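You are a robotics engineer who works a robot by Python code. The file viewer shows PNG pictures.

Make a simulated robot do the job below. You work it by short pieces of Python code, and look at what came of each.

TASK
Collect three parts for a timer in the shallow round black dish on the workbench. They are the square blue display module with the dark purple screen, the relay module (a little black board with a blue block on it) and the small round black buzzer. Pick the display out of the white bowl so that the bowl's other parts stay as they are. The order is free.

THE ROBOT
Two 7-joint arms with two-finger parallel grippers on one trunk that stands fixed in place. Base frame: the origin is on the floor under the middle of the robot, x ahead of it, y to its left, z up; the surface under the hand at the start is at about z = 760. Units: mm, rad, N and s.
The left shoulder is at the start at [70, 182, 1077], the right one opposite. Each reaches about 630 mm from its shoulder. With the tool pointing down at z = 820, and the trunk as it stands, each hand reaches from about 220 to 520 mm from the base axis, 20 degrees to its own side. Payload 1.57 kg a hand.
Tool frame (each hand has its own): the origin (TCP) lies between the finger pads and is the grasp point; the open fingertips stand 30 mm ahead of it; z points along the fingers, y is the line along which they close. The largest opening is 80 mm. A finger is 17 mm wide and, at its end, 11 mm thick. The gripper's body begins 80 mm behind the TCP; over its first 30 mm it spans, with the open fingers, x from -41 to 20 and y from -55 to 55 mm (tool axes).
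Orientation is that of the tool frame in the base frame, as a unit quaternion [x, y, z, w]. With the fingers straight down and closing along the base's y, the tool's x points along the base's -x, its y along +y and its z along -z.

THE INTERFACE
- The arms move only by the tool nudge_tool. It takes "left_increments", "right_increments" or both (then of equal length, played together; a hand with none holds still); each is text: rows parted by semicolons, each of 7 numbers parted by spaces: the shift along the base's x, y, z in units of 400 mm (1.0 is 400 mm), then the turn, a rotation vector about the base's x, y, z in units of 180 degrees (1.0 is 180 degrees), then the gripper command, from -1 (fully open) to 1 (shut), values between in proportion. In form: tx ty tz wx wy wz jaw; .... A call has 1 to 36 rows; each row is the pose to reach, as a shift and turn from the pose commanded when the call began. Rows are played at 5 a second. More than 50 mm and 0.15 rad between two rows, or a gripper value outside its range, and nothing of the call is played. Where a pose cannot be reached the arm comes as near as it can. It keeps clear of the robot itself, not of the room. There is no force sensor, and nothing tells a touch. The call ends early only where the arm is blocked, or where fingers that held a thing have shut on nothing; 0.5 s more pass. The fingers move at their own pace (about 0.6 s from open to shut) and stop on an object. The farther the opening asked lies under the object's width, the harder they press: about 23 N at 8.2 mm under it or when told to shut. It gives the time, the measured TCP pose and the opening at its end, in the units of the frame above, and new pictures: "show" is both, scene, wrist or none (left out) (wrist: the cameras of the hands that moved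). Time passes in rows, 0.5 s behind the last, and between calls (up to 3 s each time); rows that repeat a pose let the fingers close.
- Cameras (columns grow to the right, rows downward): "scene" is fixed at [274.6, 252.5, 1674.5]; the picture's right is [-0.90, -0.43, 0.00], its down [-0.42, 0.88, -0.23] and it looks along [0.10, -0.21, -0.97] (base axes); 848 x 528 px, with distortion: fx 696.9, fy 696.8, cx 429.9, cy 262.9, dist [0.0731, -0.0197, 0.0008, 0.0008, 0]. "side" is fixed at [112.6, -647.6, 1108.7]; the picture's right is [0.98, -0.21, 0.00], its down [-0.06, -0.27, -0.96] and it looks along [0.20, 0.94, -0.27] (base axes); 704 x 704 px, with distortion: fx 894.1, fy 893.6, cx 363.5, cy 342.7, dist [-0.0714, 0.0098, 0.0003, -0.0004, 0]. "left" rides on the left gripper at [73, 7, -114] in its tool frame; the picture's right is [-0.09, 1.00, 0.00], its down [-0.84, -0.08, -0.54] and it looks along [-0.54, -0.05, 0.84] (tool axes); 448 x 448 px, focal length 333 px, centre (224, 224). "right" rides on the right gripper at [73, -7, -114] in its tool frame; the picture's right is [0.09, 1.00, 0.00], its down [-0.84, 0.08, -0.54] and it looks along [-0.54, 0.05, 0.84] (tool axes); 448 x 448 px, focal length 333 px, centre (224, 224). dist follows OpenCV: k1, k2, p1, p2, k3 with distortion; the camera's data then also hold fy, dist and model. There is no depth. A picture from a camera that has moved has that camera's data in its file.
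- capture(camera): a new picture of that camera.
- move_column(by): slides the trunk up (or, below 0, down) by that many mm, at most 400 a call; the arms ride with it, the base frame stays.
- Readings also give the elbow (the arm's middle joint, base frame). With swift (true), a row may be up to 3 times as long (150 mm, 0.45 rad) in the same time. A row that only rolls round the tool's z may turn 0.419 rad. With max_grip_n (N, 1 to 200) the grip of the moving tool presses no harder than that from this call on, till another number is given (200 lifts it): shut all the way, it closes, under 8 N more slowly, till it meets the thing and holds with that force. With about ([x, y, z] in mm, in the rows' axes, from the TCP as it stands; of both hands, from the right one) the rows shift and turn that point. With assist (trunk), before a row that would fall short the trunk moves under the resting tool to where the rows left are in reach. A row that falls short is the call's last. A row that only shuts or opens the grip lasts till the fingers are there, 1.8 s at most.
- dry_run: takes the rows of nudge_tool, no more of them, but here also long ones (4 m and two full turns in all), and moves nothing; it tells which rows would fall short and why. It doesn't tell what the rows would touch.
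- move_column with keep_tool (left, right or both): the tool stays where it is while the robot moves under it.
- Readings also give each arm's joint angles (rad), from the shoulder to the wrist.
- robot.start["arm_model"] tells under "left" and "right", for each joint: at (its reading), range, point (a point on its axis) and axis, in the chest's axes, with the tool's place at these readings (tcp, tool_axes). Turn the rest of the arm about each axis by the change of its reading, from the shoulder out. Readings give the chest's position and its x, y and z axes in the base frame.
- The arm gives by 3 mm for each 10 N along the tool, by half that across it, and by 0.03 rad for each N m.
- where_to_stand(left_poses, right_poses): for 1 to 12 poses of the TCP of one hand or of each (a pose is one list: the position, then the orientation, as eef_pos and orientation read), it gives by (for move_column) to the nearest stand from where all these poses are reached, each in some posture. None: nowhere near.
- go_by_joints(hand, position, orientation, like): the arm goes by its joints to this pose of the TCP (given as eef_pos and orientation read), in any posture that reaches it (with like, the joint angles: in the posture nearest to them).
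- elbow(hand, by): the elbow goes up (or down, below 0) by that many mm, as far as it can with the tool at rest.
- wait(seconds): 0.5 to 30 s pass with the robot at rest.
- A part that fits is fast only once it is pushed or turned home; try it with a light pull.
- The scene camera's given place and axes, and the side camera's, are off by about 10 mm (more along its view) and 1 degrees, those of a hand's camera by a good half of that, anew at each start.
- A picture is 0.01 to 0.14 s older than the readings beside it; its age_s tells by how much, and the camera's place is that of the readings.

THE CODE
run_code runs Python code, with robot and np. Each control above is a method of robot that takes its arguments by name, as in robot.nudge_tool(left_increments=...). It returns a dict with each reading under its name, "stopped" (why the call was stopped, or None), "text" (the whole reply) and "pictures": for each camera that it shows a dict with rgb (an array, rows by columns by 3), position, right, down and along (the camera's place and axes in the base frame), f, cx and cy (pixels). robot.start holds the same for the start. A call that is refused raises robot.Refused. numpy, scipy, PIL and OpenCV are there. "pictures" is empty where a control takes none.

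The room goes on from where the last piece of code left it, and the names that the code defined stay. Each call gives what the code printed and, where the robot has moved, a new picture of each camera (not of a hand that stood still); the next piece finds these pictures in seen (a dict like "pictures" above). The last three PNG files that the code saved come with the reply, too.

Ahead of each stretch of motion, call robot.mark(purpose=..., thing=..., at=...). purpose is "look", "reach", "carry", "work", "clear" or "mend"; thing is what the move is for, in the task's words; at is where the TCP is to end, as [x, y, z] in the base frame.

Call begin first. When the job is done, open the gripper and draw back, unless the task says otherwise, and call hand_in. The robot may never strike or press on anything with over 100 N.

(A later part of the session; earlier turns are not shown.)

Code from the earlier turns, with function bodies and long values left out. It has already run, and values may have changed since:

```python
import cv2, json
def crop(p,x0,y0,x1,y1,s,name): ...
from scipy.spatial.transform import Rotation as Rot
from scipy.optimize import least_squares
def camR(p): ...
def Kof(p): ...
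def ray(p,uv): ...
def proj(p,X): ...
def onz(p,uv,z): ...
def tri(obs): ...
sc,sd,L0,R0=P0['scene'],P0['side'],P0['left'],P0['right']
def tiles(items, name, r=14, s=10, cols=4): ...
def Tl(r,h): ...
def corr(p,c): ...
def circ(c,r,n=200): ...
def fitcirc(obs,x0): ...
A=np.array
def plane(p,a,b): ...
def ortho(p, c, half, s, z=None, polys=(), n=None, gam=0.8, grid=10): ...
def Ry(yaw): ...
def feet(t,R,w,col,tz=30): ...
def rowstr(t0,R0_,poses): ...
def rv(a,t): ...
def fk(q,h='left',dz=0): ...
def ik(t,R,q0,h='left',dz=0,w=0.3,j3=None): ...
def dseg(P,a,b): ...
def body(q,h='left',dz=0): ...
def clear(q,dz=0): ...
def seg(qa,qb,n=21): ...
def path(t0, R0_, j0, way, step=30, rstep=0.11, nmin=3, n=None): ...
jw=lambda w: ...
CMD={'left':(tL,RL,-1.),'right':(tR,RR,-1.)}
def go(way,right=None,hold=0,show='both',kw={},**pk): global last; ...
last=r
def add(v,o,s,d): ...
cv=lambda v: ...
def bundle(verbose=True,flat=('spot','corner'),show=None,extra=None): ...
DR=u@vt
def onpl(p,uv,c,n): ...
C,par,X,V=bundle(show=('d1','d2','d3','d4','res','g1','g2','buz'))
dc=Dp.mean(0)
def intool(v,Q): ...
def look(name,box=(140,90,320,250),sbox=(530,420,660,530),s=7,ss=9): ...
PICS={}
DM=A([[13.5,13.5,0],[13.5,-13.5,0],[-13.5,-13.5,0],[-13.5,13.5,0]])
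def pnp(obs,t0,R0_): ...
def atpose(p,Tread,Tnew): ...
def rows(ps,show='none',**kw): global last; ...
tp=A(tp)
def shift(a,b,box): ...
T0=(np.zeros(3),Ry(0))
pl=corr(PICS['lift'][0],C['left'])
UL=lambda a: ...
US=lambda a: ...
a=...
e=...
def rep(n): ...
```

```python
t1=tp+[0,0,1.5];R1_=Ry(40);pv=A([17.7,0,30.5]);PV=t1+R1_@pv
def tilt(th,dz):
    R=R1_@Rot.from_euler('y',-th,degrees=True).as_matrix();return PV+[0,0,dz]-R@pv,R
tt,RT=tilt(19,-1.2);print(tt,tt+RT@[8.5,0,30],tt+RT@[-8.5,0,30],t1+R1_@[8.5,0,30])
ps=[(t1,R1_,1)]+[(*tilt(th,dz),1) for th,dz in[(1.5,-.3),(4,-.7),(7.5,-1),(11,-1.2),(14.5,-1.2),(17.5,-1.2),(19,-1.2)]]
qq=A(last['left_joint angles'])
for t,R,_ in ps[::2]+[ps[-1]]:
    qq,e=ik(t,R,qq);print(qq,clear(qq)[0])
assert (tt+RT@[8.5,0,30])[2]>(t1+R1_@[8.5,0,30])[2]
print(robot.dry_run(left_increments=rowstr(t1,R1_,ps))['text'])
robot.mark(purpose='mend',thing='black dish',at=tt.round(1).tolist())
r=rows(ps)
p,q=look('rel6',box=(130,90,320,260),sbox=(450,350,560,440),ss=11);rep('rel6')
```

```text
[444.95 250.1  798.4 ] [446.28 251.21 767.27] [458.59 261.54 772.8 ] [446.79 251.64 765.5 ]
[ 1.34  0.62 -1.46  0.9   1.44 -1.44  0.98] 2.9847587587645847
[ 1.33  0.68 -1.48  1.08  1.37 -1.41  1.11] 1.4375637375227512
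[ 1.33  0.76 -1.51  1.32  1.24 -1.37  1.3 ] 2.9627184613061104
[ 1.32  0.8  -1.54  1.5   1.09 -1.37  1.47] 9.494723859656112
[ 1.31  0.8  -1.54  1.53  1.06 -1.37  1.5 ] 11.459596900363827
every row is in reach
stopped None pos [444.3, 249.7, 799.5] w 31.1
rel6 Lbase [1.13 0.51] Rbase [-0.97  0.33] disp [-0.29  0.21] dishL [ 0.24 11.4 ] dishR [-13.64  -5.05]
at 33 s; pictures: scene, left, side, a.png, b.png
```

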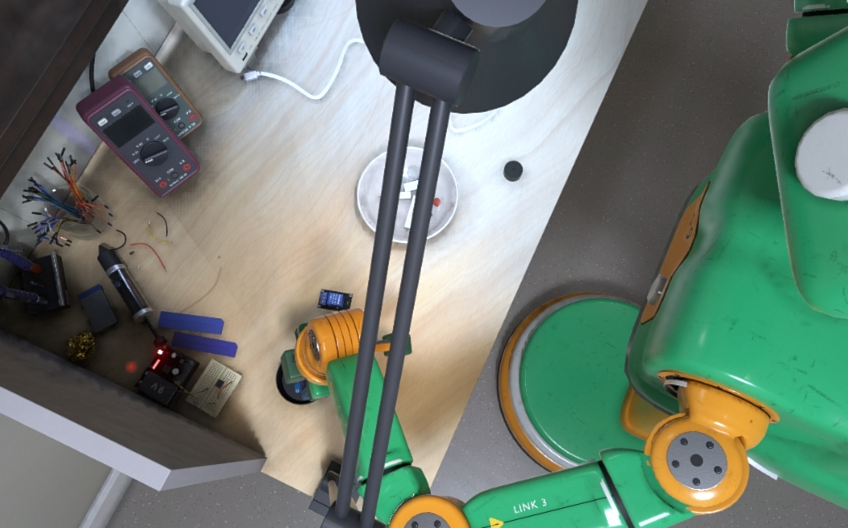

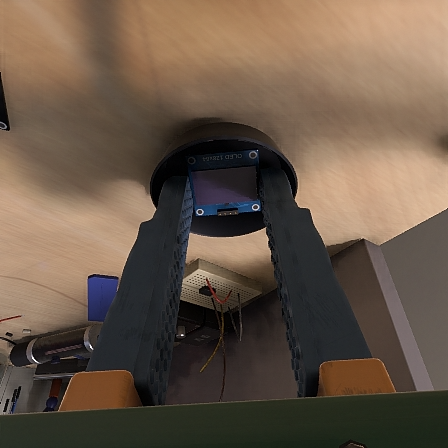

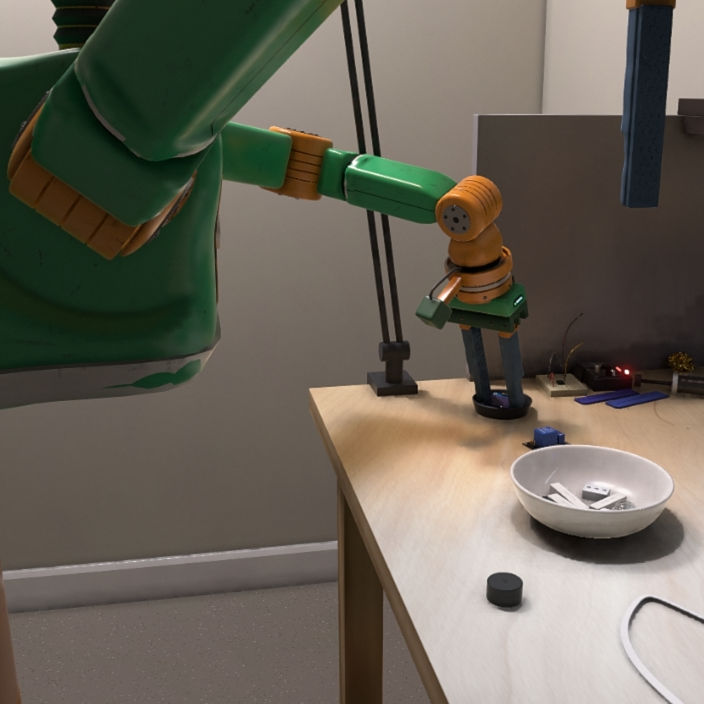

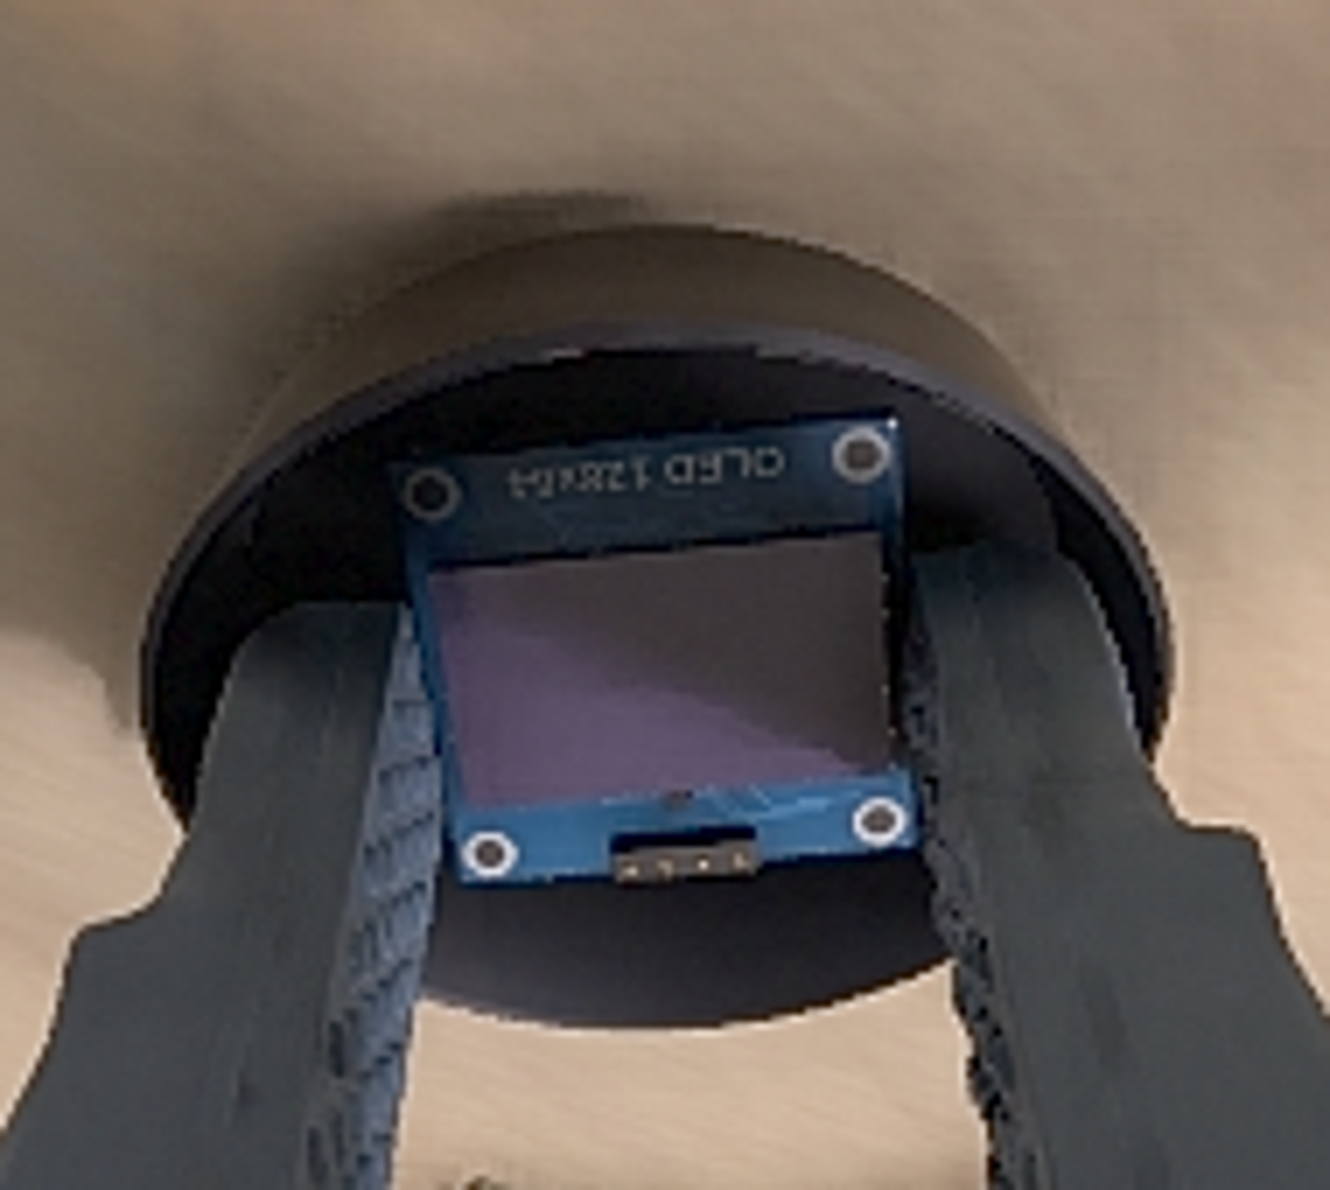

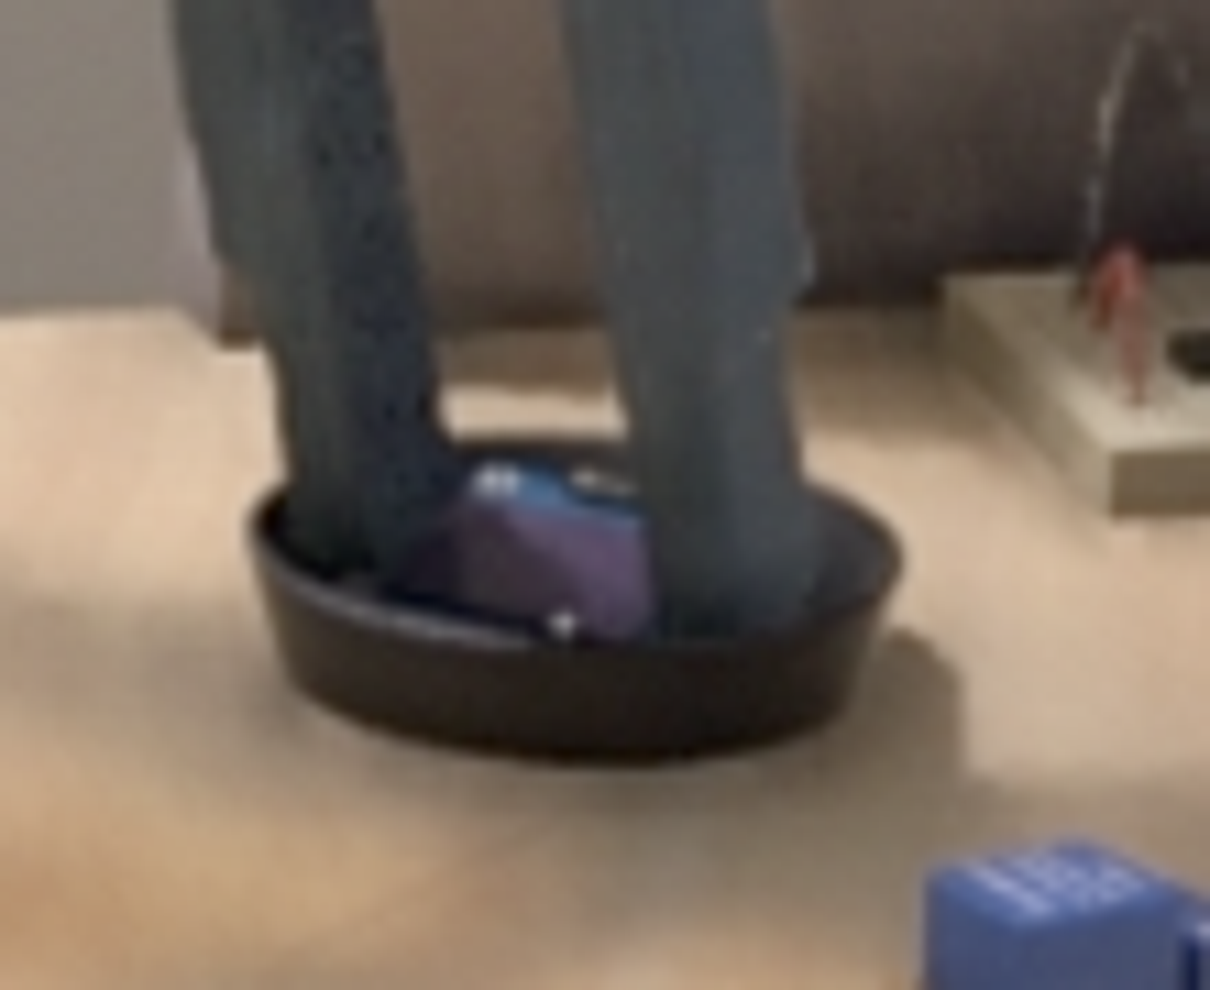

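```python
tc,Rc,_=CMD['left']
robot.mark(purpose='clear',thing='display module',at=(tc+[0,0,10]).round(1).tolist())
r=rows([(tc,Rc,jw(35.5))],max_grip_n=8)
p,q=look('rel7',box=(130,90,320,260),sbox=(450,350,560,440),ss=11);rep('rel7')
```

```text
stopped None pos [446.3, 250.9, 798.9] w 34.0
rel7 Lbase [-5.45  1.13] Rbase [ 5.98 -0.24] disp [-0.22 -1.24] dishL [2.89 8.26] dishR [-12.27  -6.55]
at 33 s; pictures: scene, side, a.png, b.png
```

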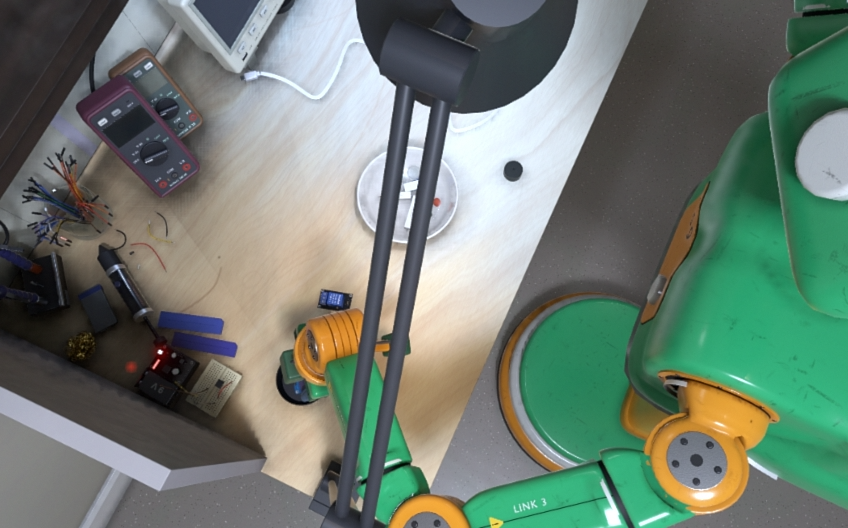

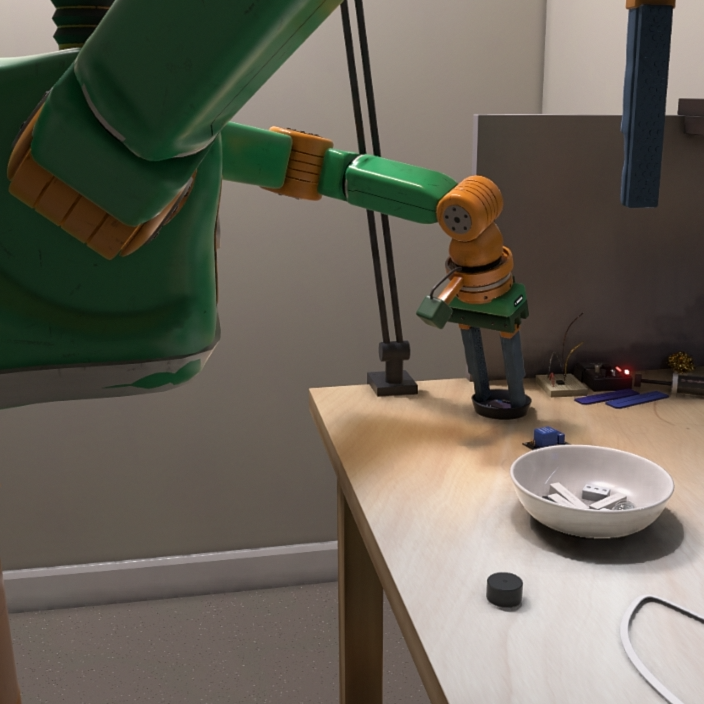

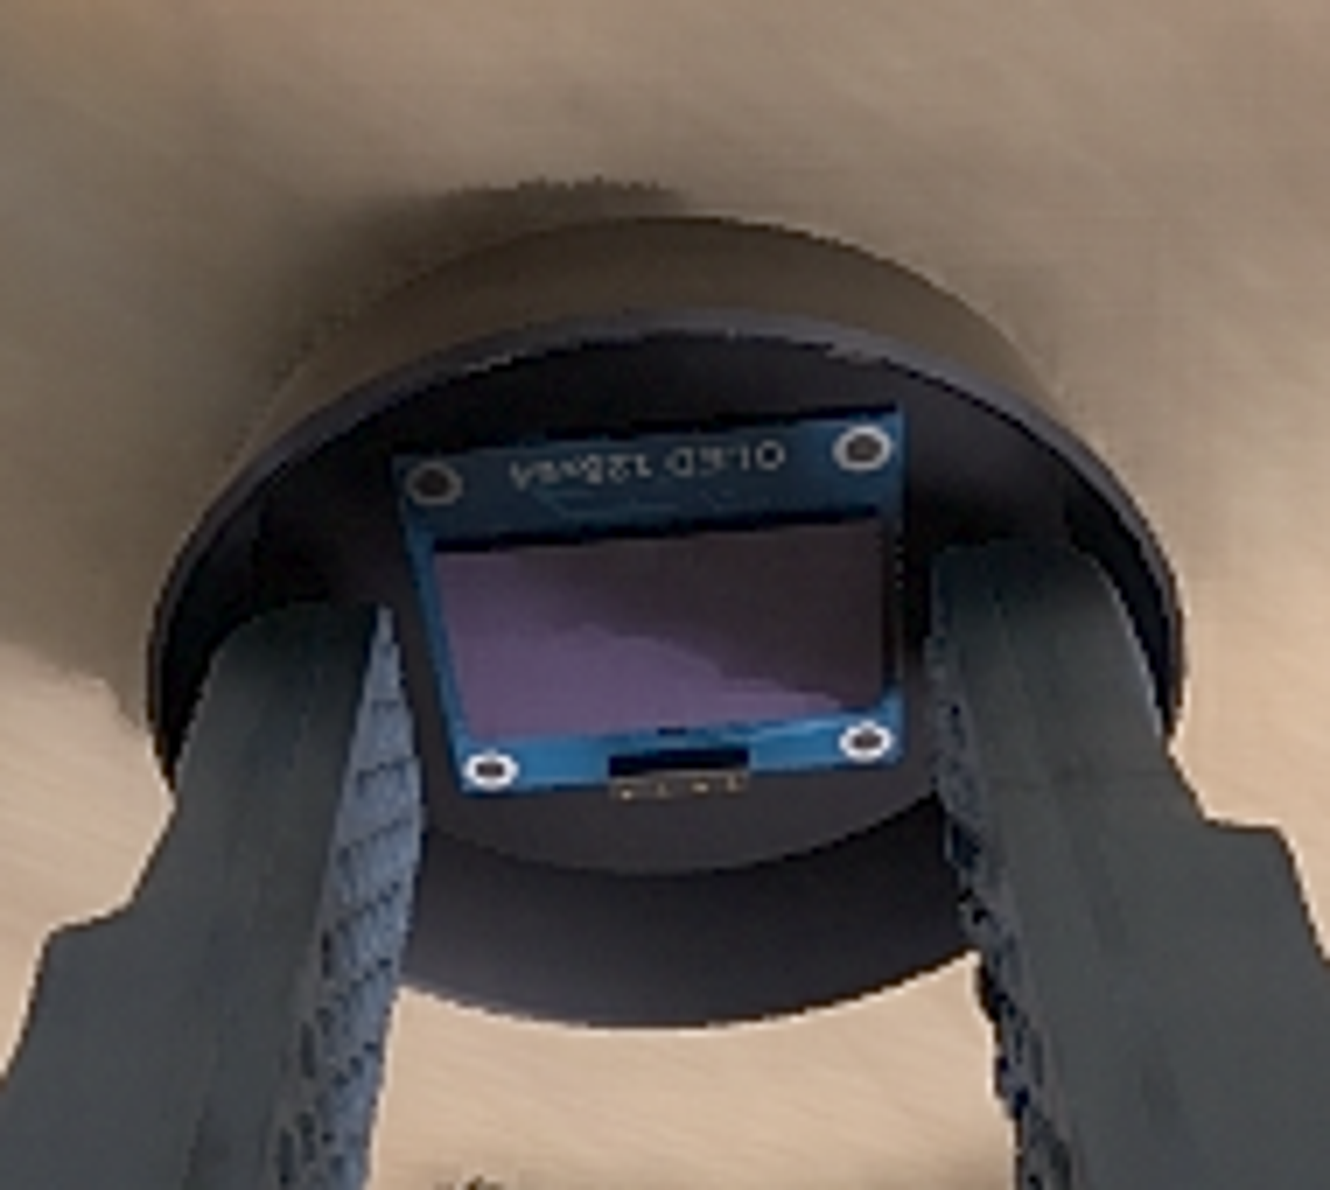

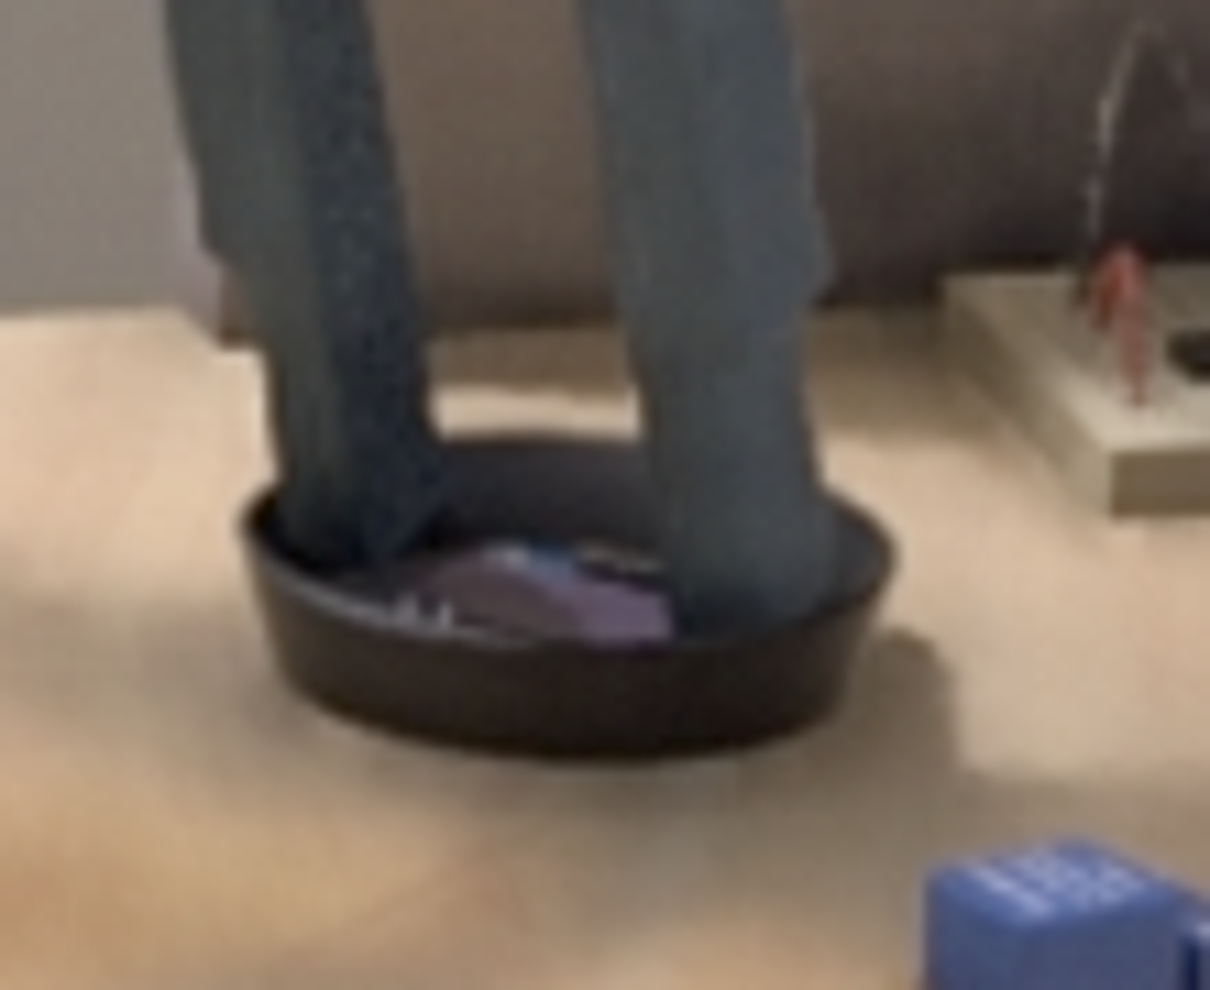

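```python
tc,Rc,_=CMD['left']
r=rows([(tc,Rc,jw(29.5)),(tc+[0.5,0.4,2],Rc,jw(29.5)),(tc+[1,0.8,6],Rc,jw(29.5)),(tc+[1.5,1,12],Rc,jw(29.5))])
p,q=look('rel8',box=(130,90,320,260),sbox=(450,350,560,440),ss=11)
s_=shift(PICS['rel7'][1],PICS['rel8'][1],(468,408,536,426));print(s_)
RH=A([X[k] for k in('rh1','rh2','rh3','rh4')]);rc=RH.mean(0);d_=RH[2]+RH[3]-RH[0]-RH[1];ryaw=np.degrees(np.arctan2(d_[1],d_[0]));print(rc,ryaw)
g=lambda n:np.asarray(PICS[n][1]['rgb']).astype(float)[403:408,493:506].mean((0,1));print(g('rel7'),g('rel8'))
if s_ is not None and np.abs(s_).max()<1.2 and r['left_grip_width']<30.3:
    robot.mark(purpose='reach',thing='relay module',at=[round(rc[0],1),round(rc[1],1),798])
    Rm=Rot.from_rotvec(0.72*Rot.from_matrix(Rc@Ry(ryaw).T).as_rotvec()).as_matrix()@Ry(ryaw)
    r=go([([451,230,830],Rm,jw(29.5)),([rc[0],rc[1],820],Ry(ryaw),jw(29.5))],step=22,show='none')
    p,q=look('relay',box=(150,100,300,250),sbox=(500,390,590,460),s=8,ss=12)
```

```text
stopped None pos [446.0, 251.6, 811.5] w 30.9
[ 0.17 -0.08]
[463.47 148.52 760.8 ] 15.800901270092519
[47.49 38.65 45.88] [42.88 34.8  37.8 ]
at 35 s; pictures: scene, left, side, a.png, b.png
```

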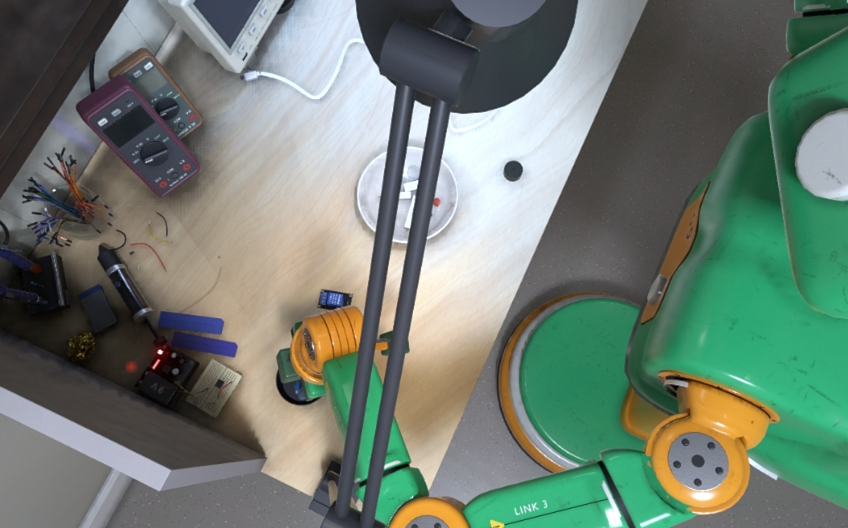

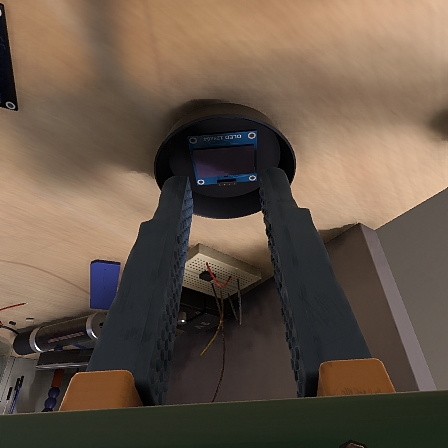

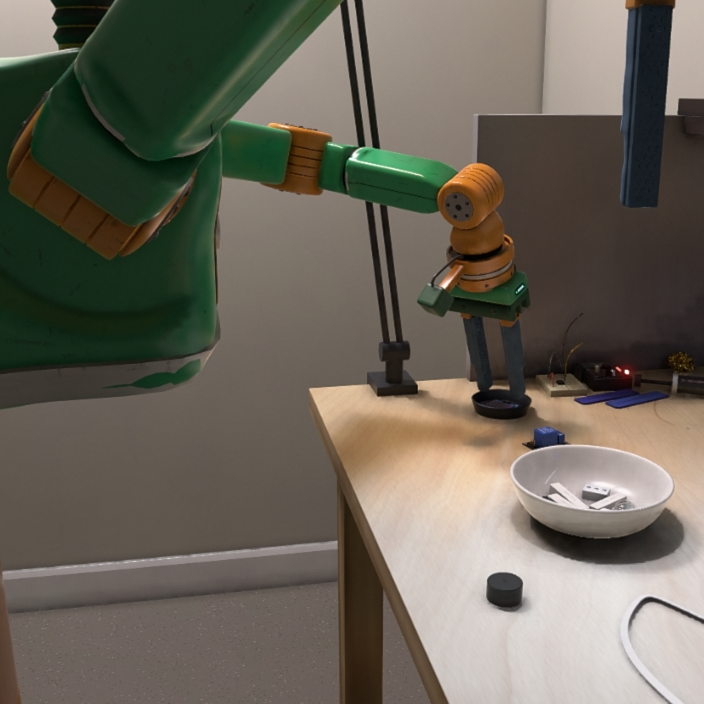

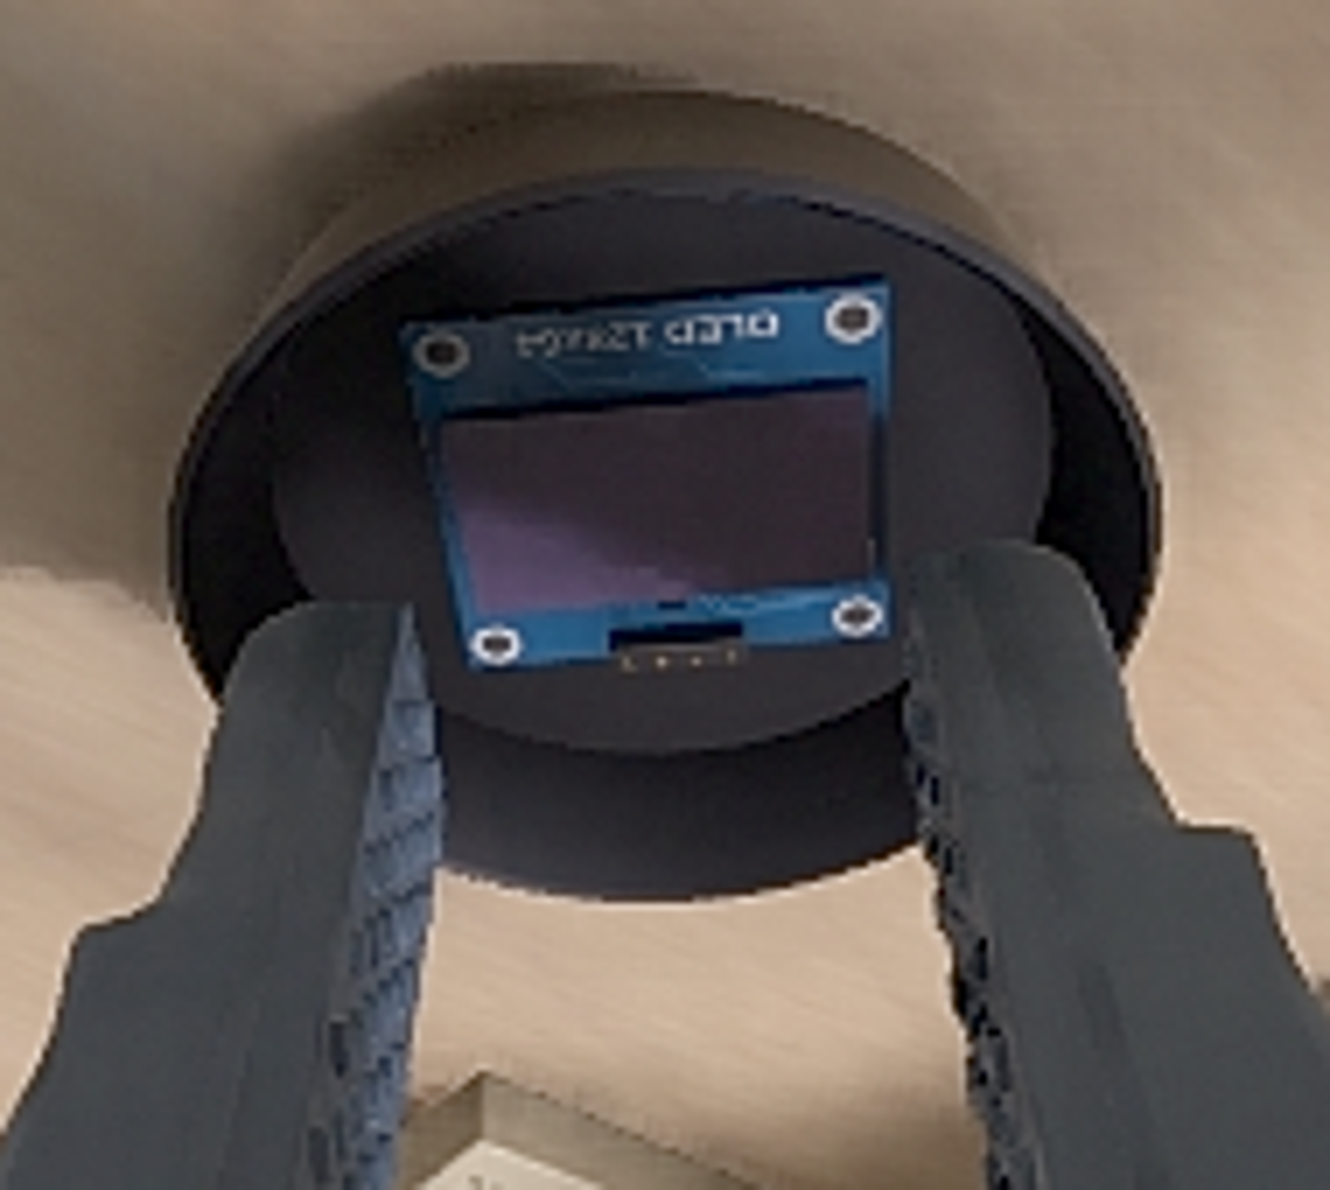

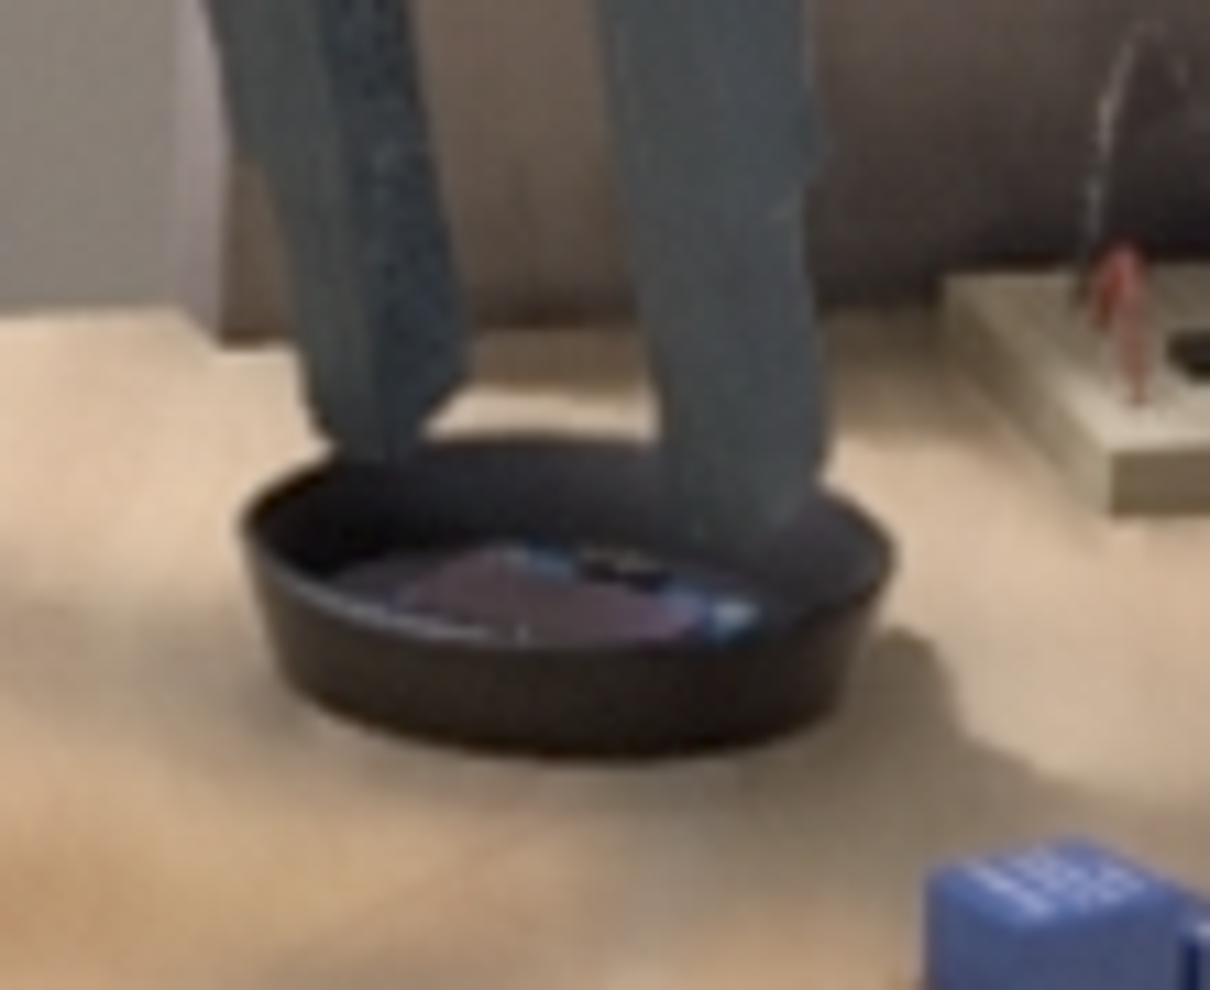

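```python
CM={'rel8':CMD['left'][:2]}
robot.mark(purpose='reach',thing='relay module',at=[round(rc[0],1),round(rc[1],1),798])
def mix(Ra,Rb,s): return Rot.from_rotvec(s*Rot.from_matrix(Rb@Ra.T).as_rotvec()).as_matrix()@Ra
r=go([([450,232,828],mix(Rc,Ry(ryaw),0.25),jw(29.5)),([rc[0],rc[1],819],Ry(ryaw),jw(29.5))],step=22,show='none')
p,q=look('relay',box=(150,100,300,250),sbox=(500,390,590,460),s=8,ss=12);CM['relay']=CMD['left'][:2]
```

```text
7 rows; stopped None pos [462.8, 146.3, 819.1] cmd [463.47 148.52 819.  ] rot err [ 0.29  0.39 -0.17] w 30.9 q [1.415, 0.36, -1.485, 0.941, 1.435, -1.515, 0.852] elbow [280.8, 239.9, 1044.0] chest [3.2, -0.6, 1075.8]
at 37 s; pictures: scene, left, side, a.png, b.png
```

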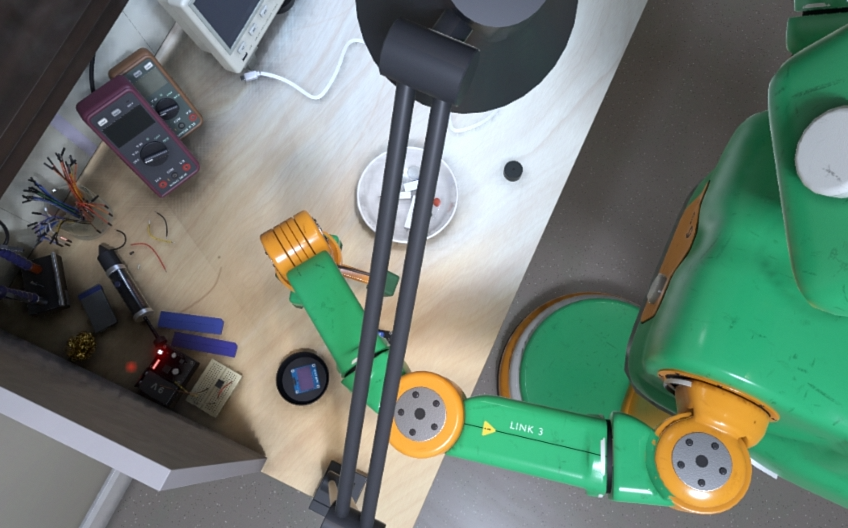

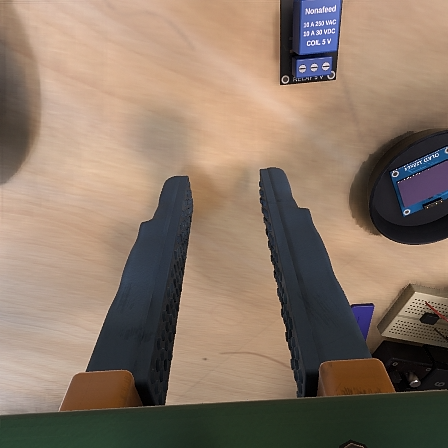

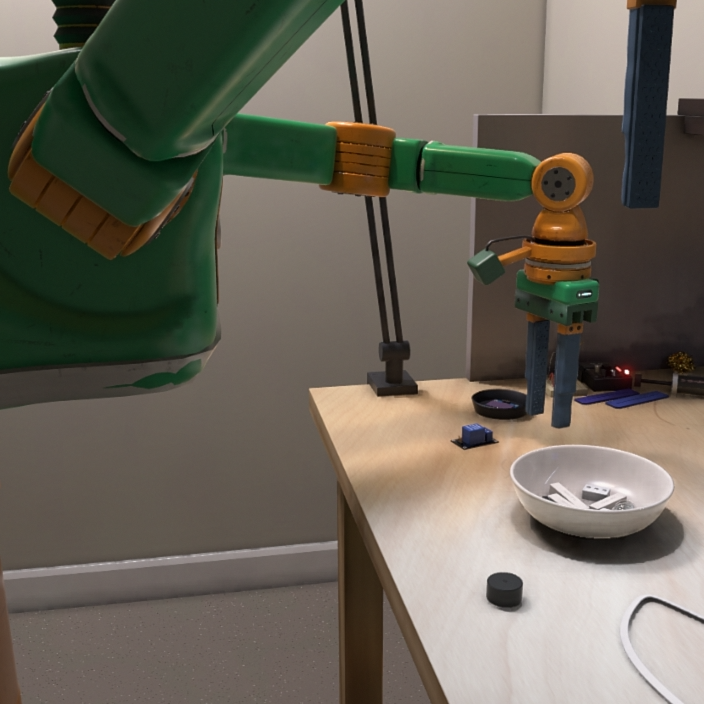

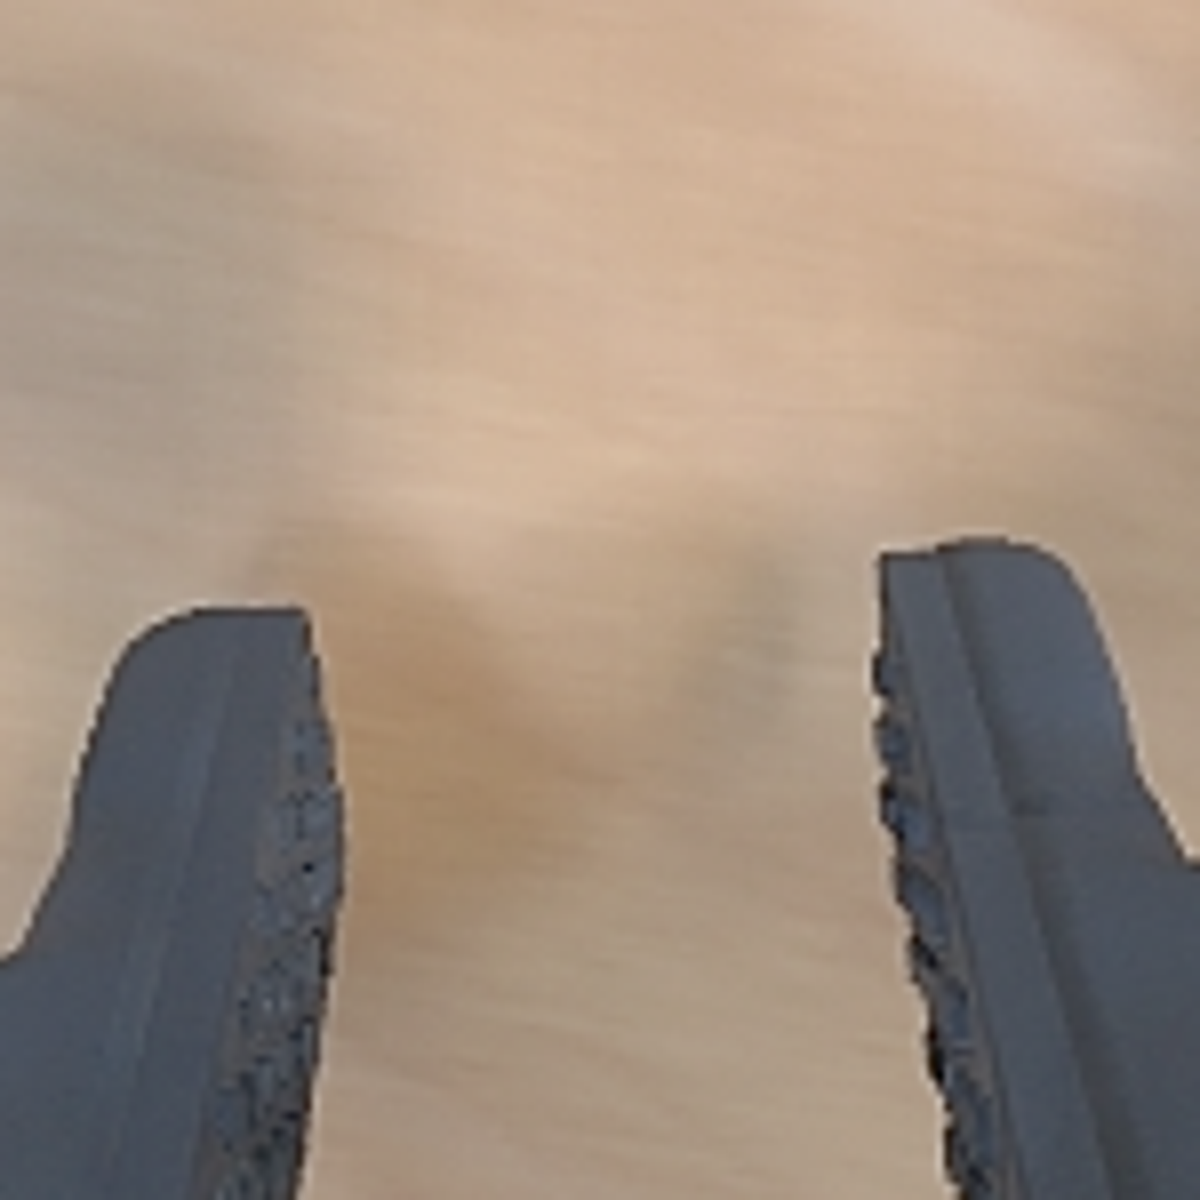

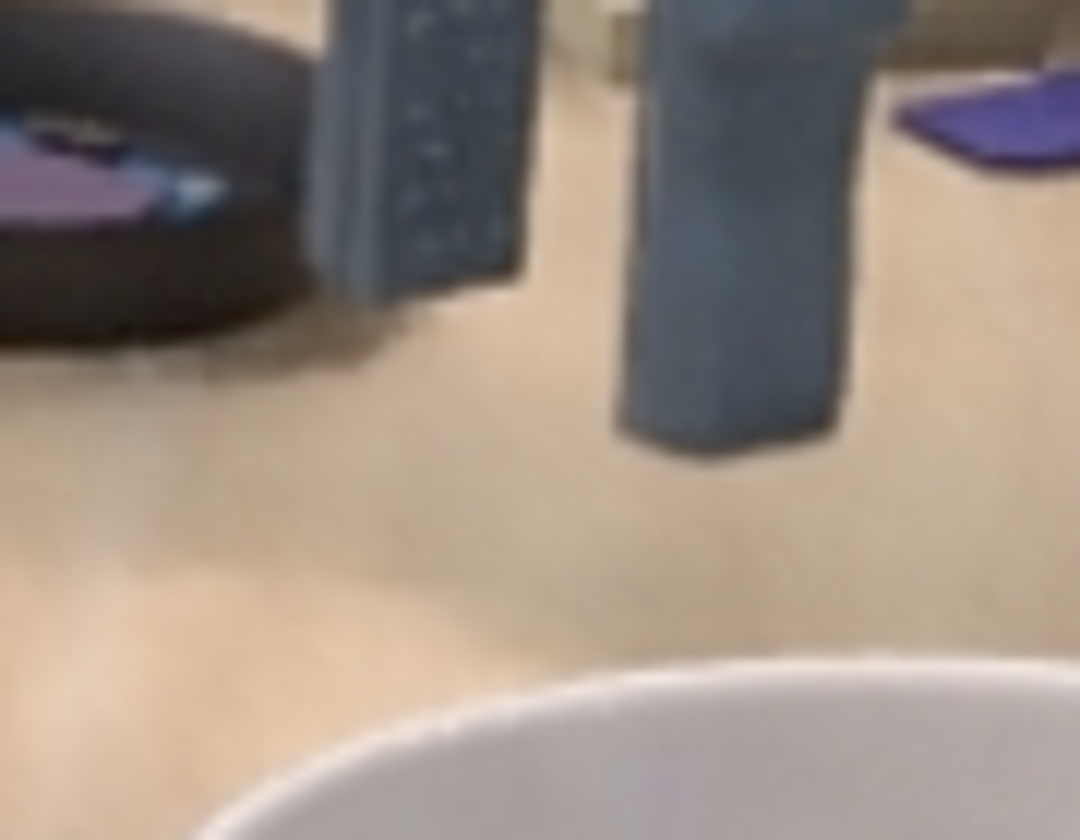

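```python
p,q=look('relay',box=(255,0,365,100),sbox=(435,380,545,460),s=11,ss=11)
scn=robot.capture(camera='scene')['pictures']['scene'];crop(scn,260,130,540,420,3.5,'c.png')
print('bowl',shift(sd,q,(505,505,680,545)),'buzzer',shift(sd,q,(480,565,530,612)),'dish',shift(PICS['rel8'][1],q,(468,385,520,424)))
```

```text
bowl [ 0.48 -0.25] buzzer [0.01 0.  ] dish [-0.43  0.06]
at 37 s; pictures: a.png, b.png, c.png
```

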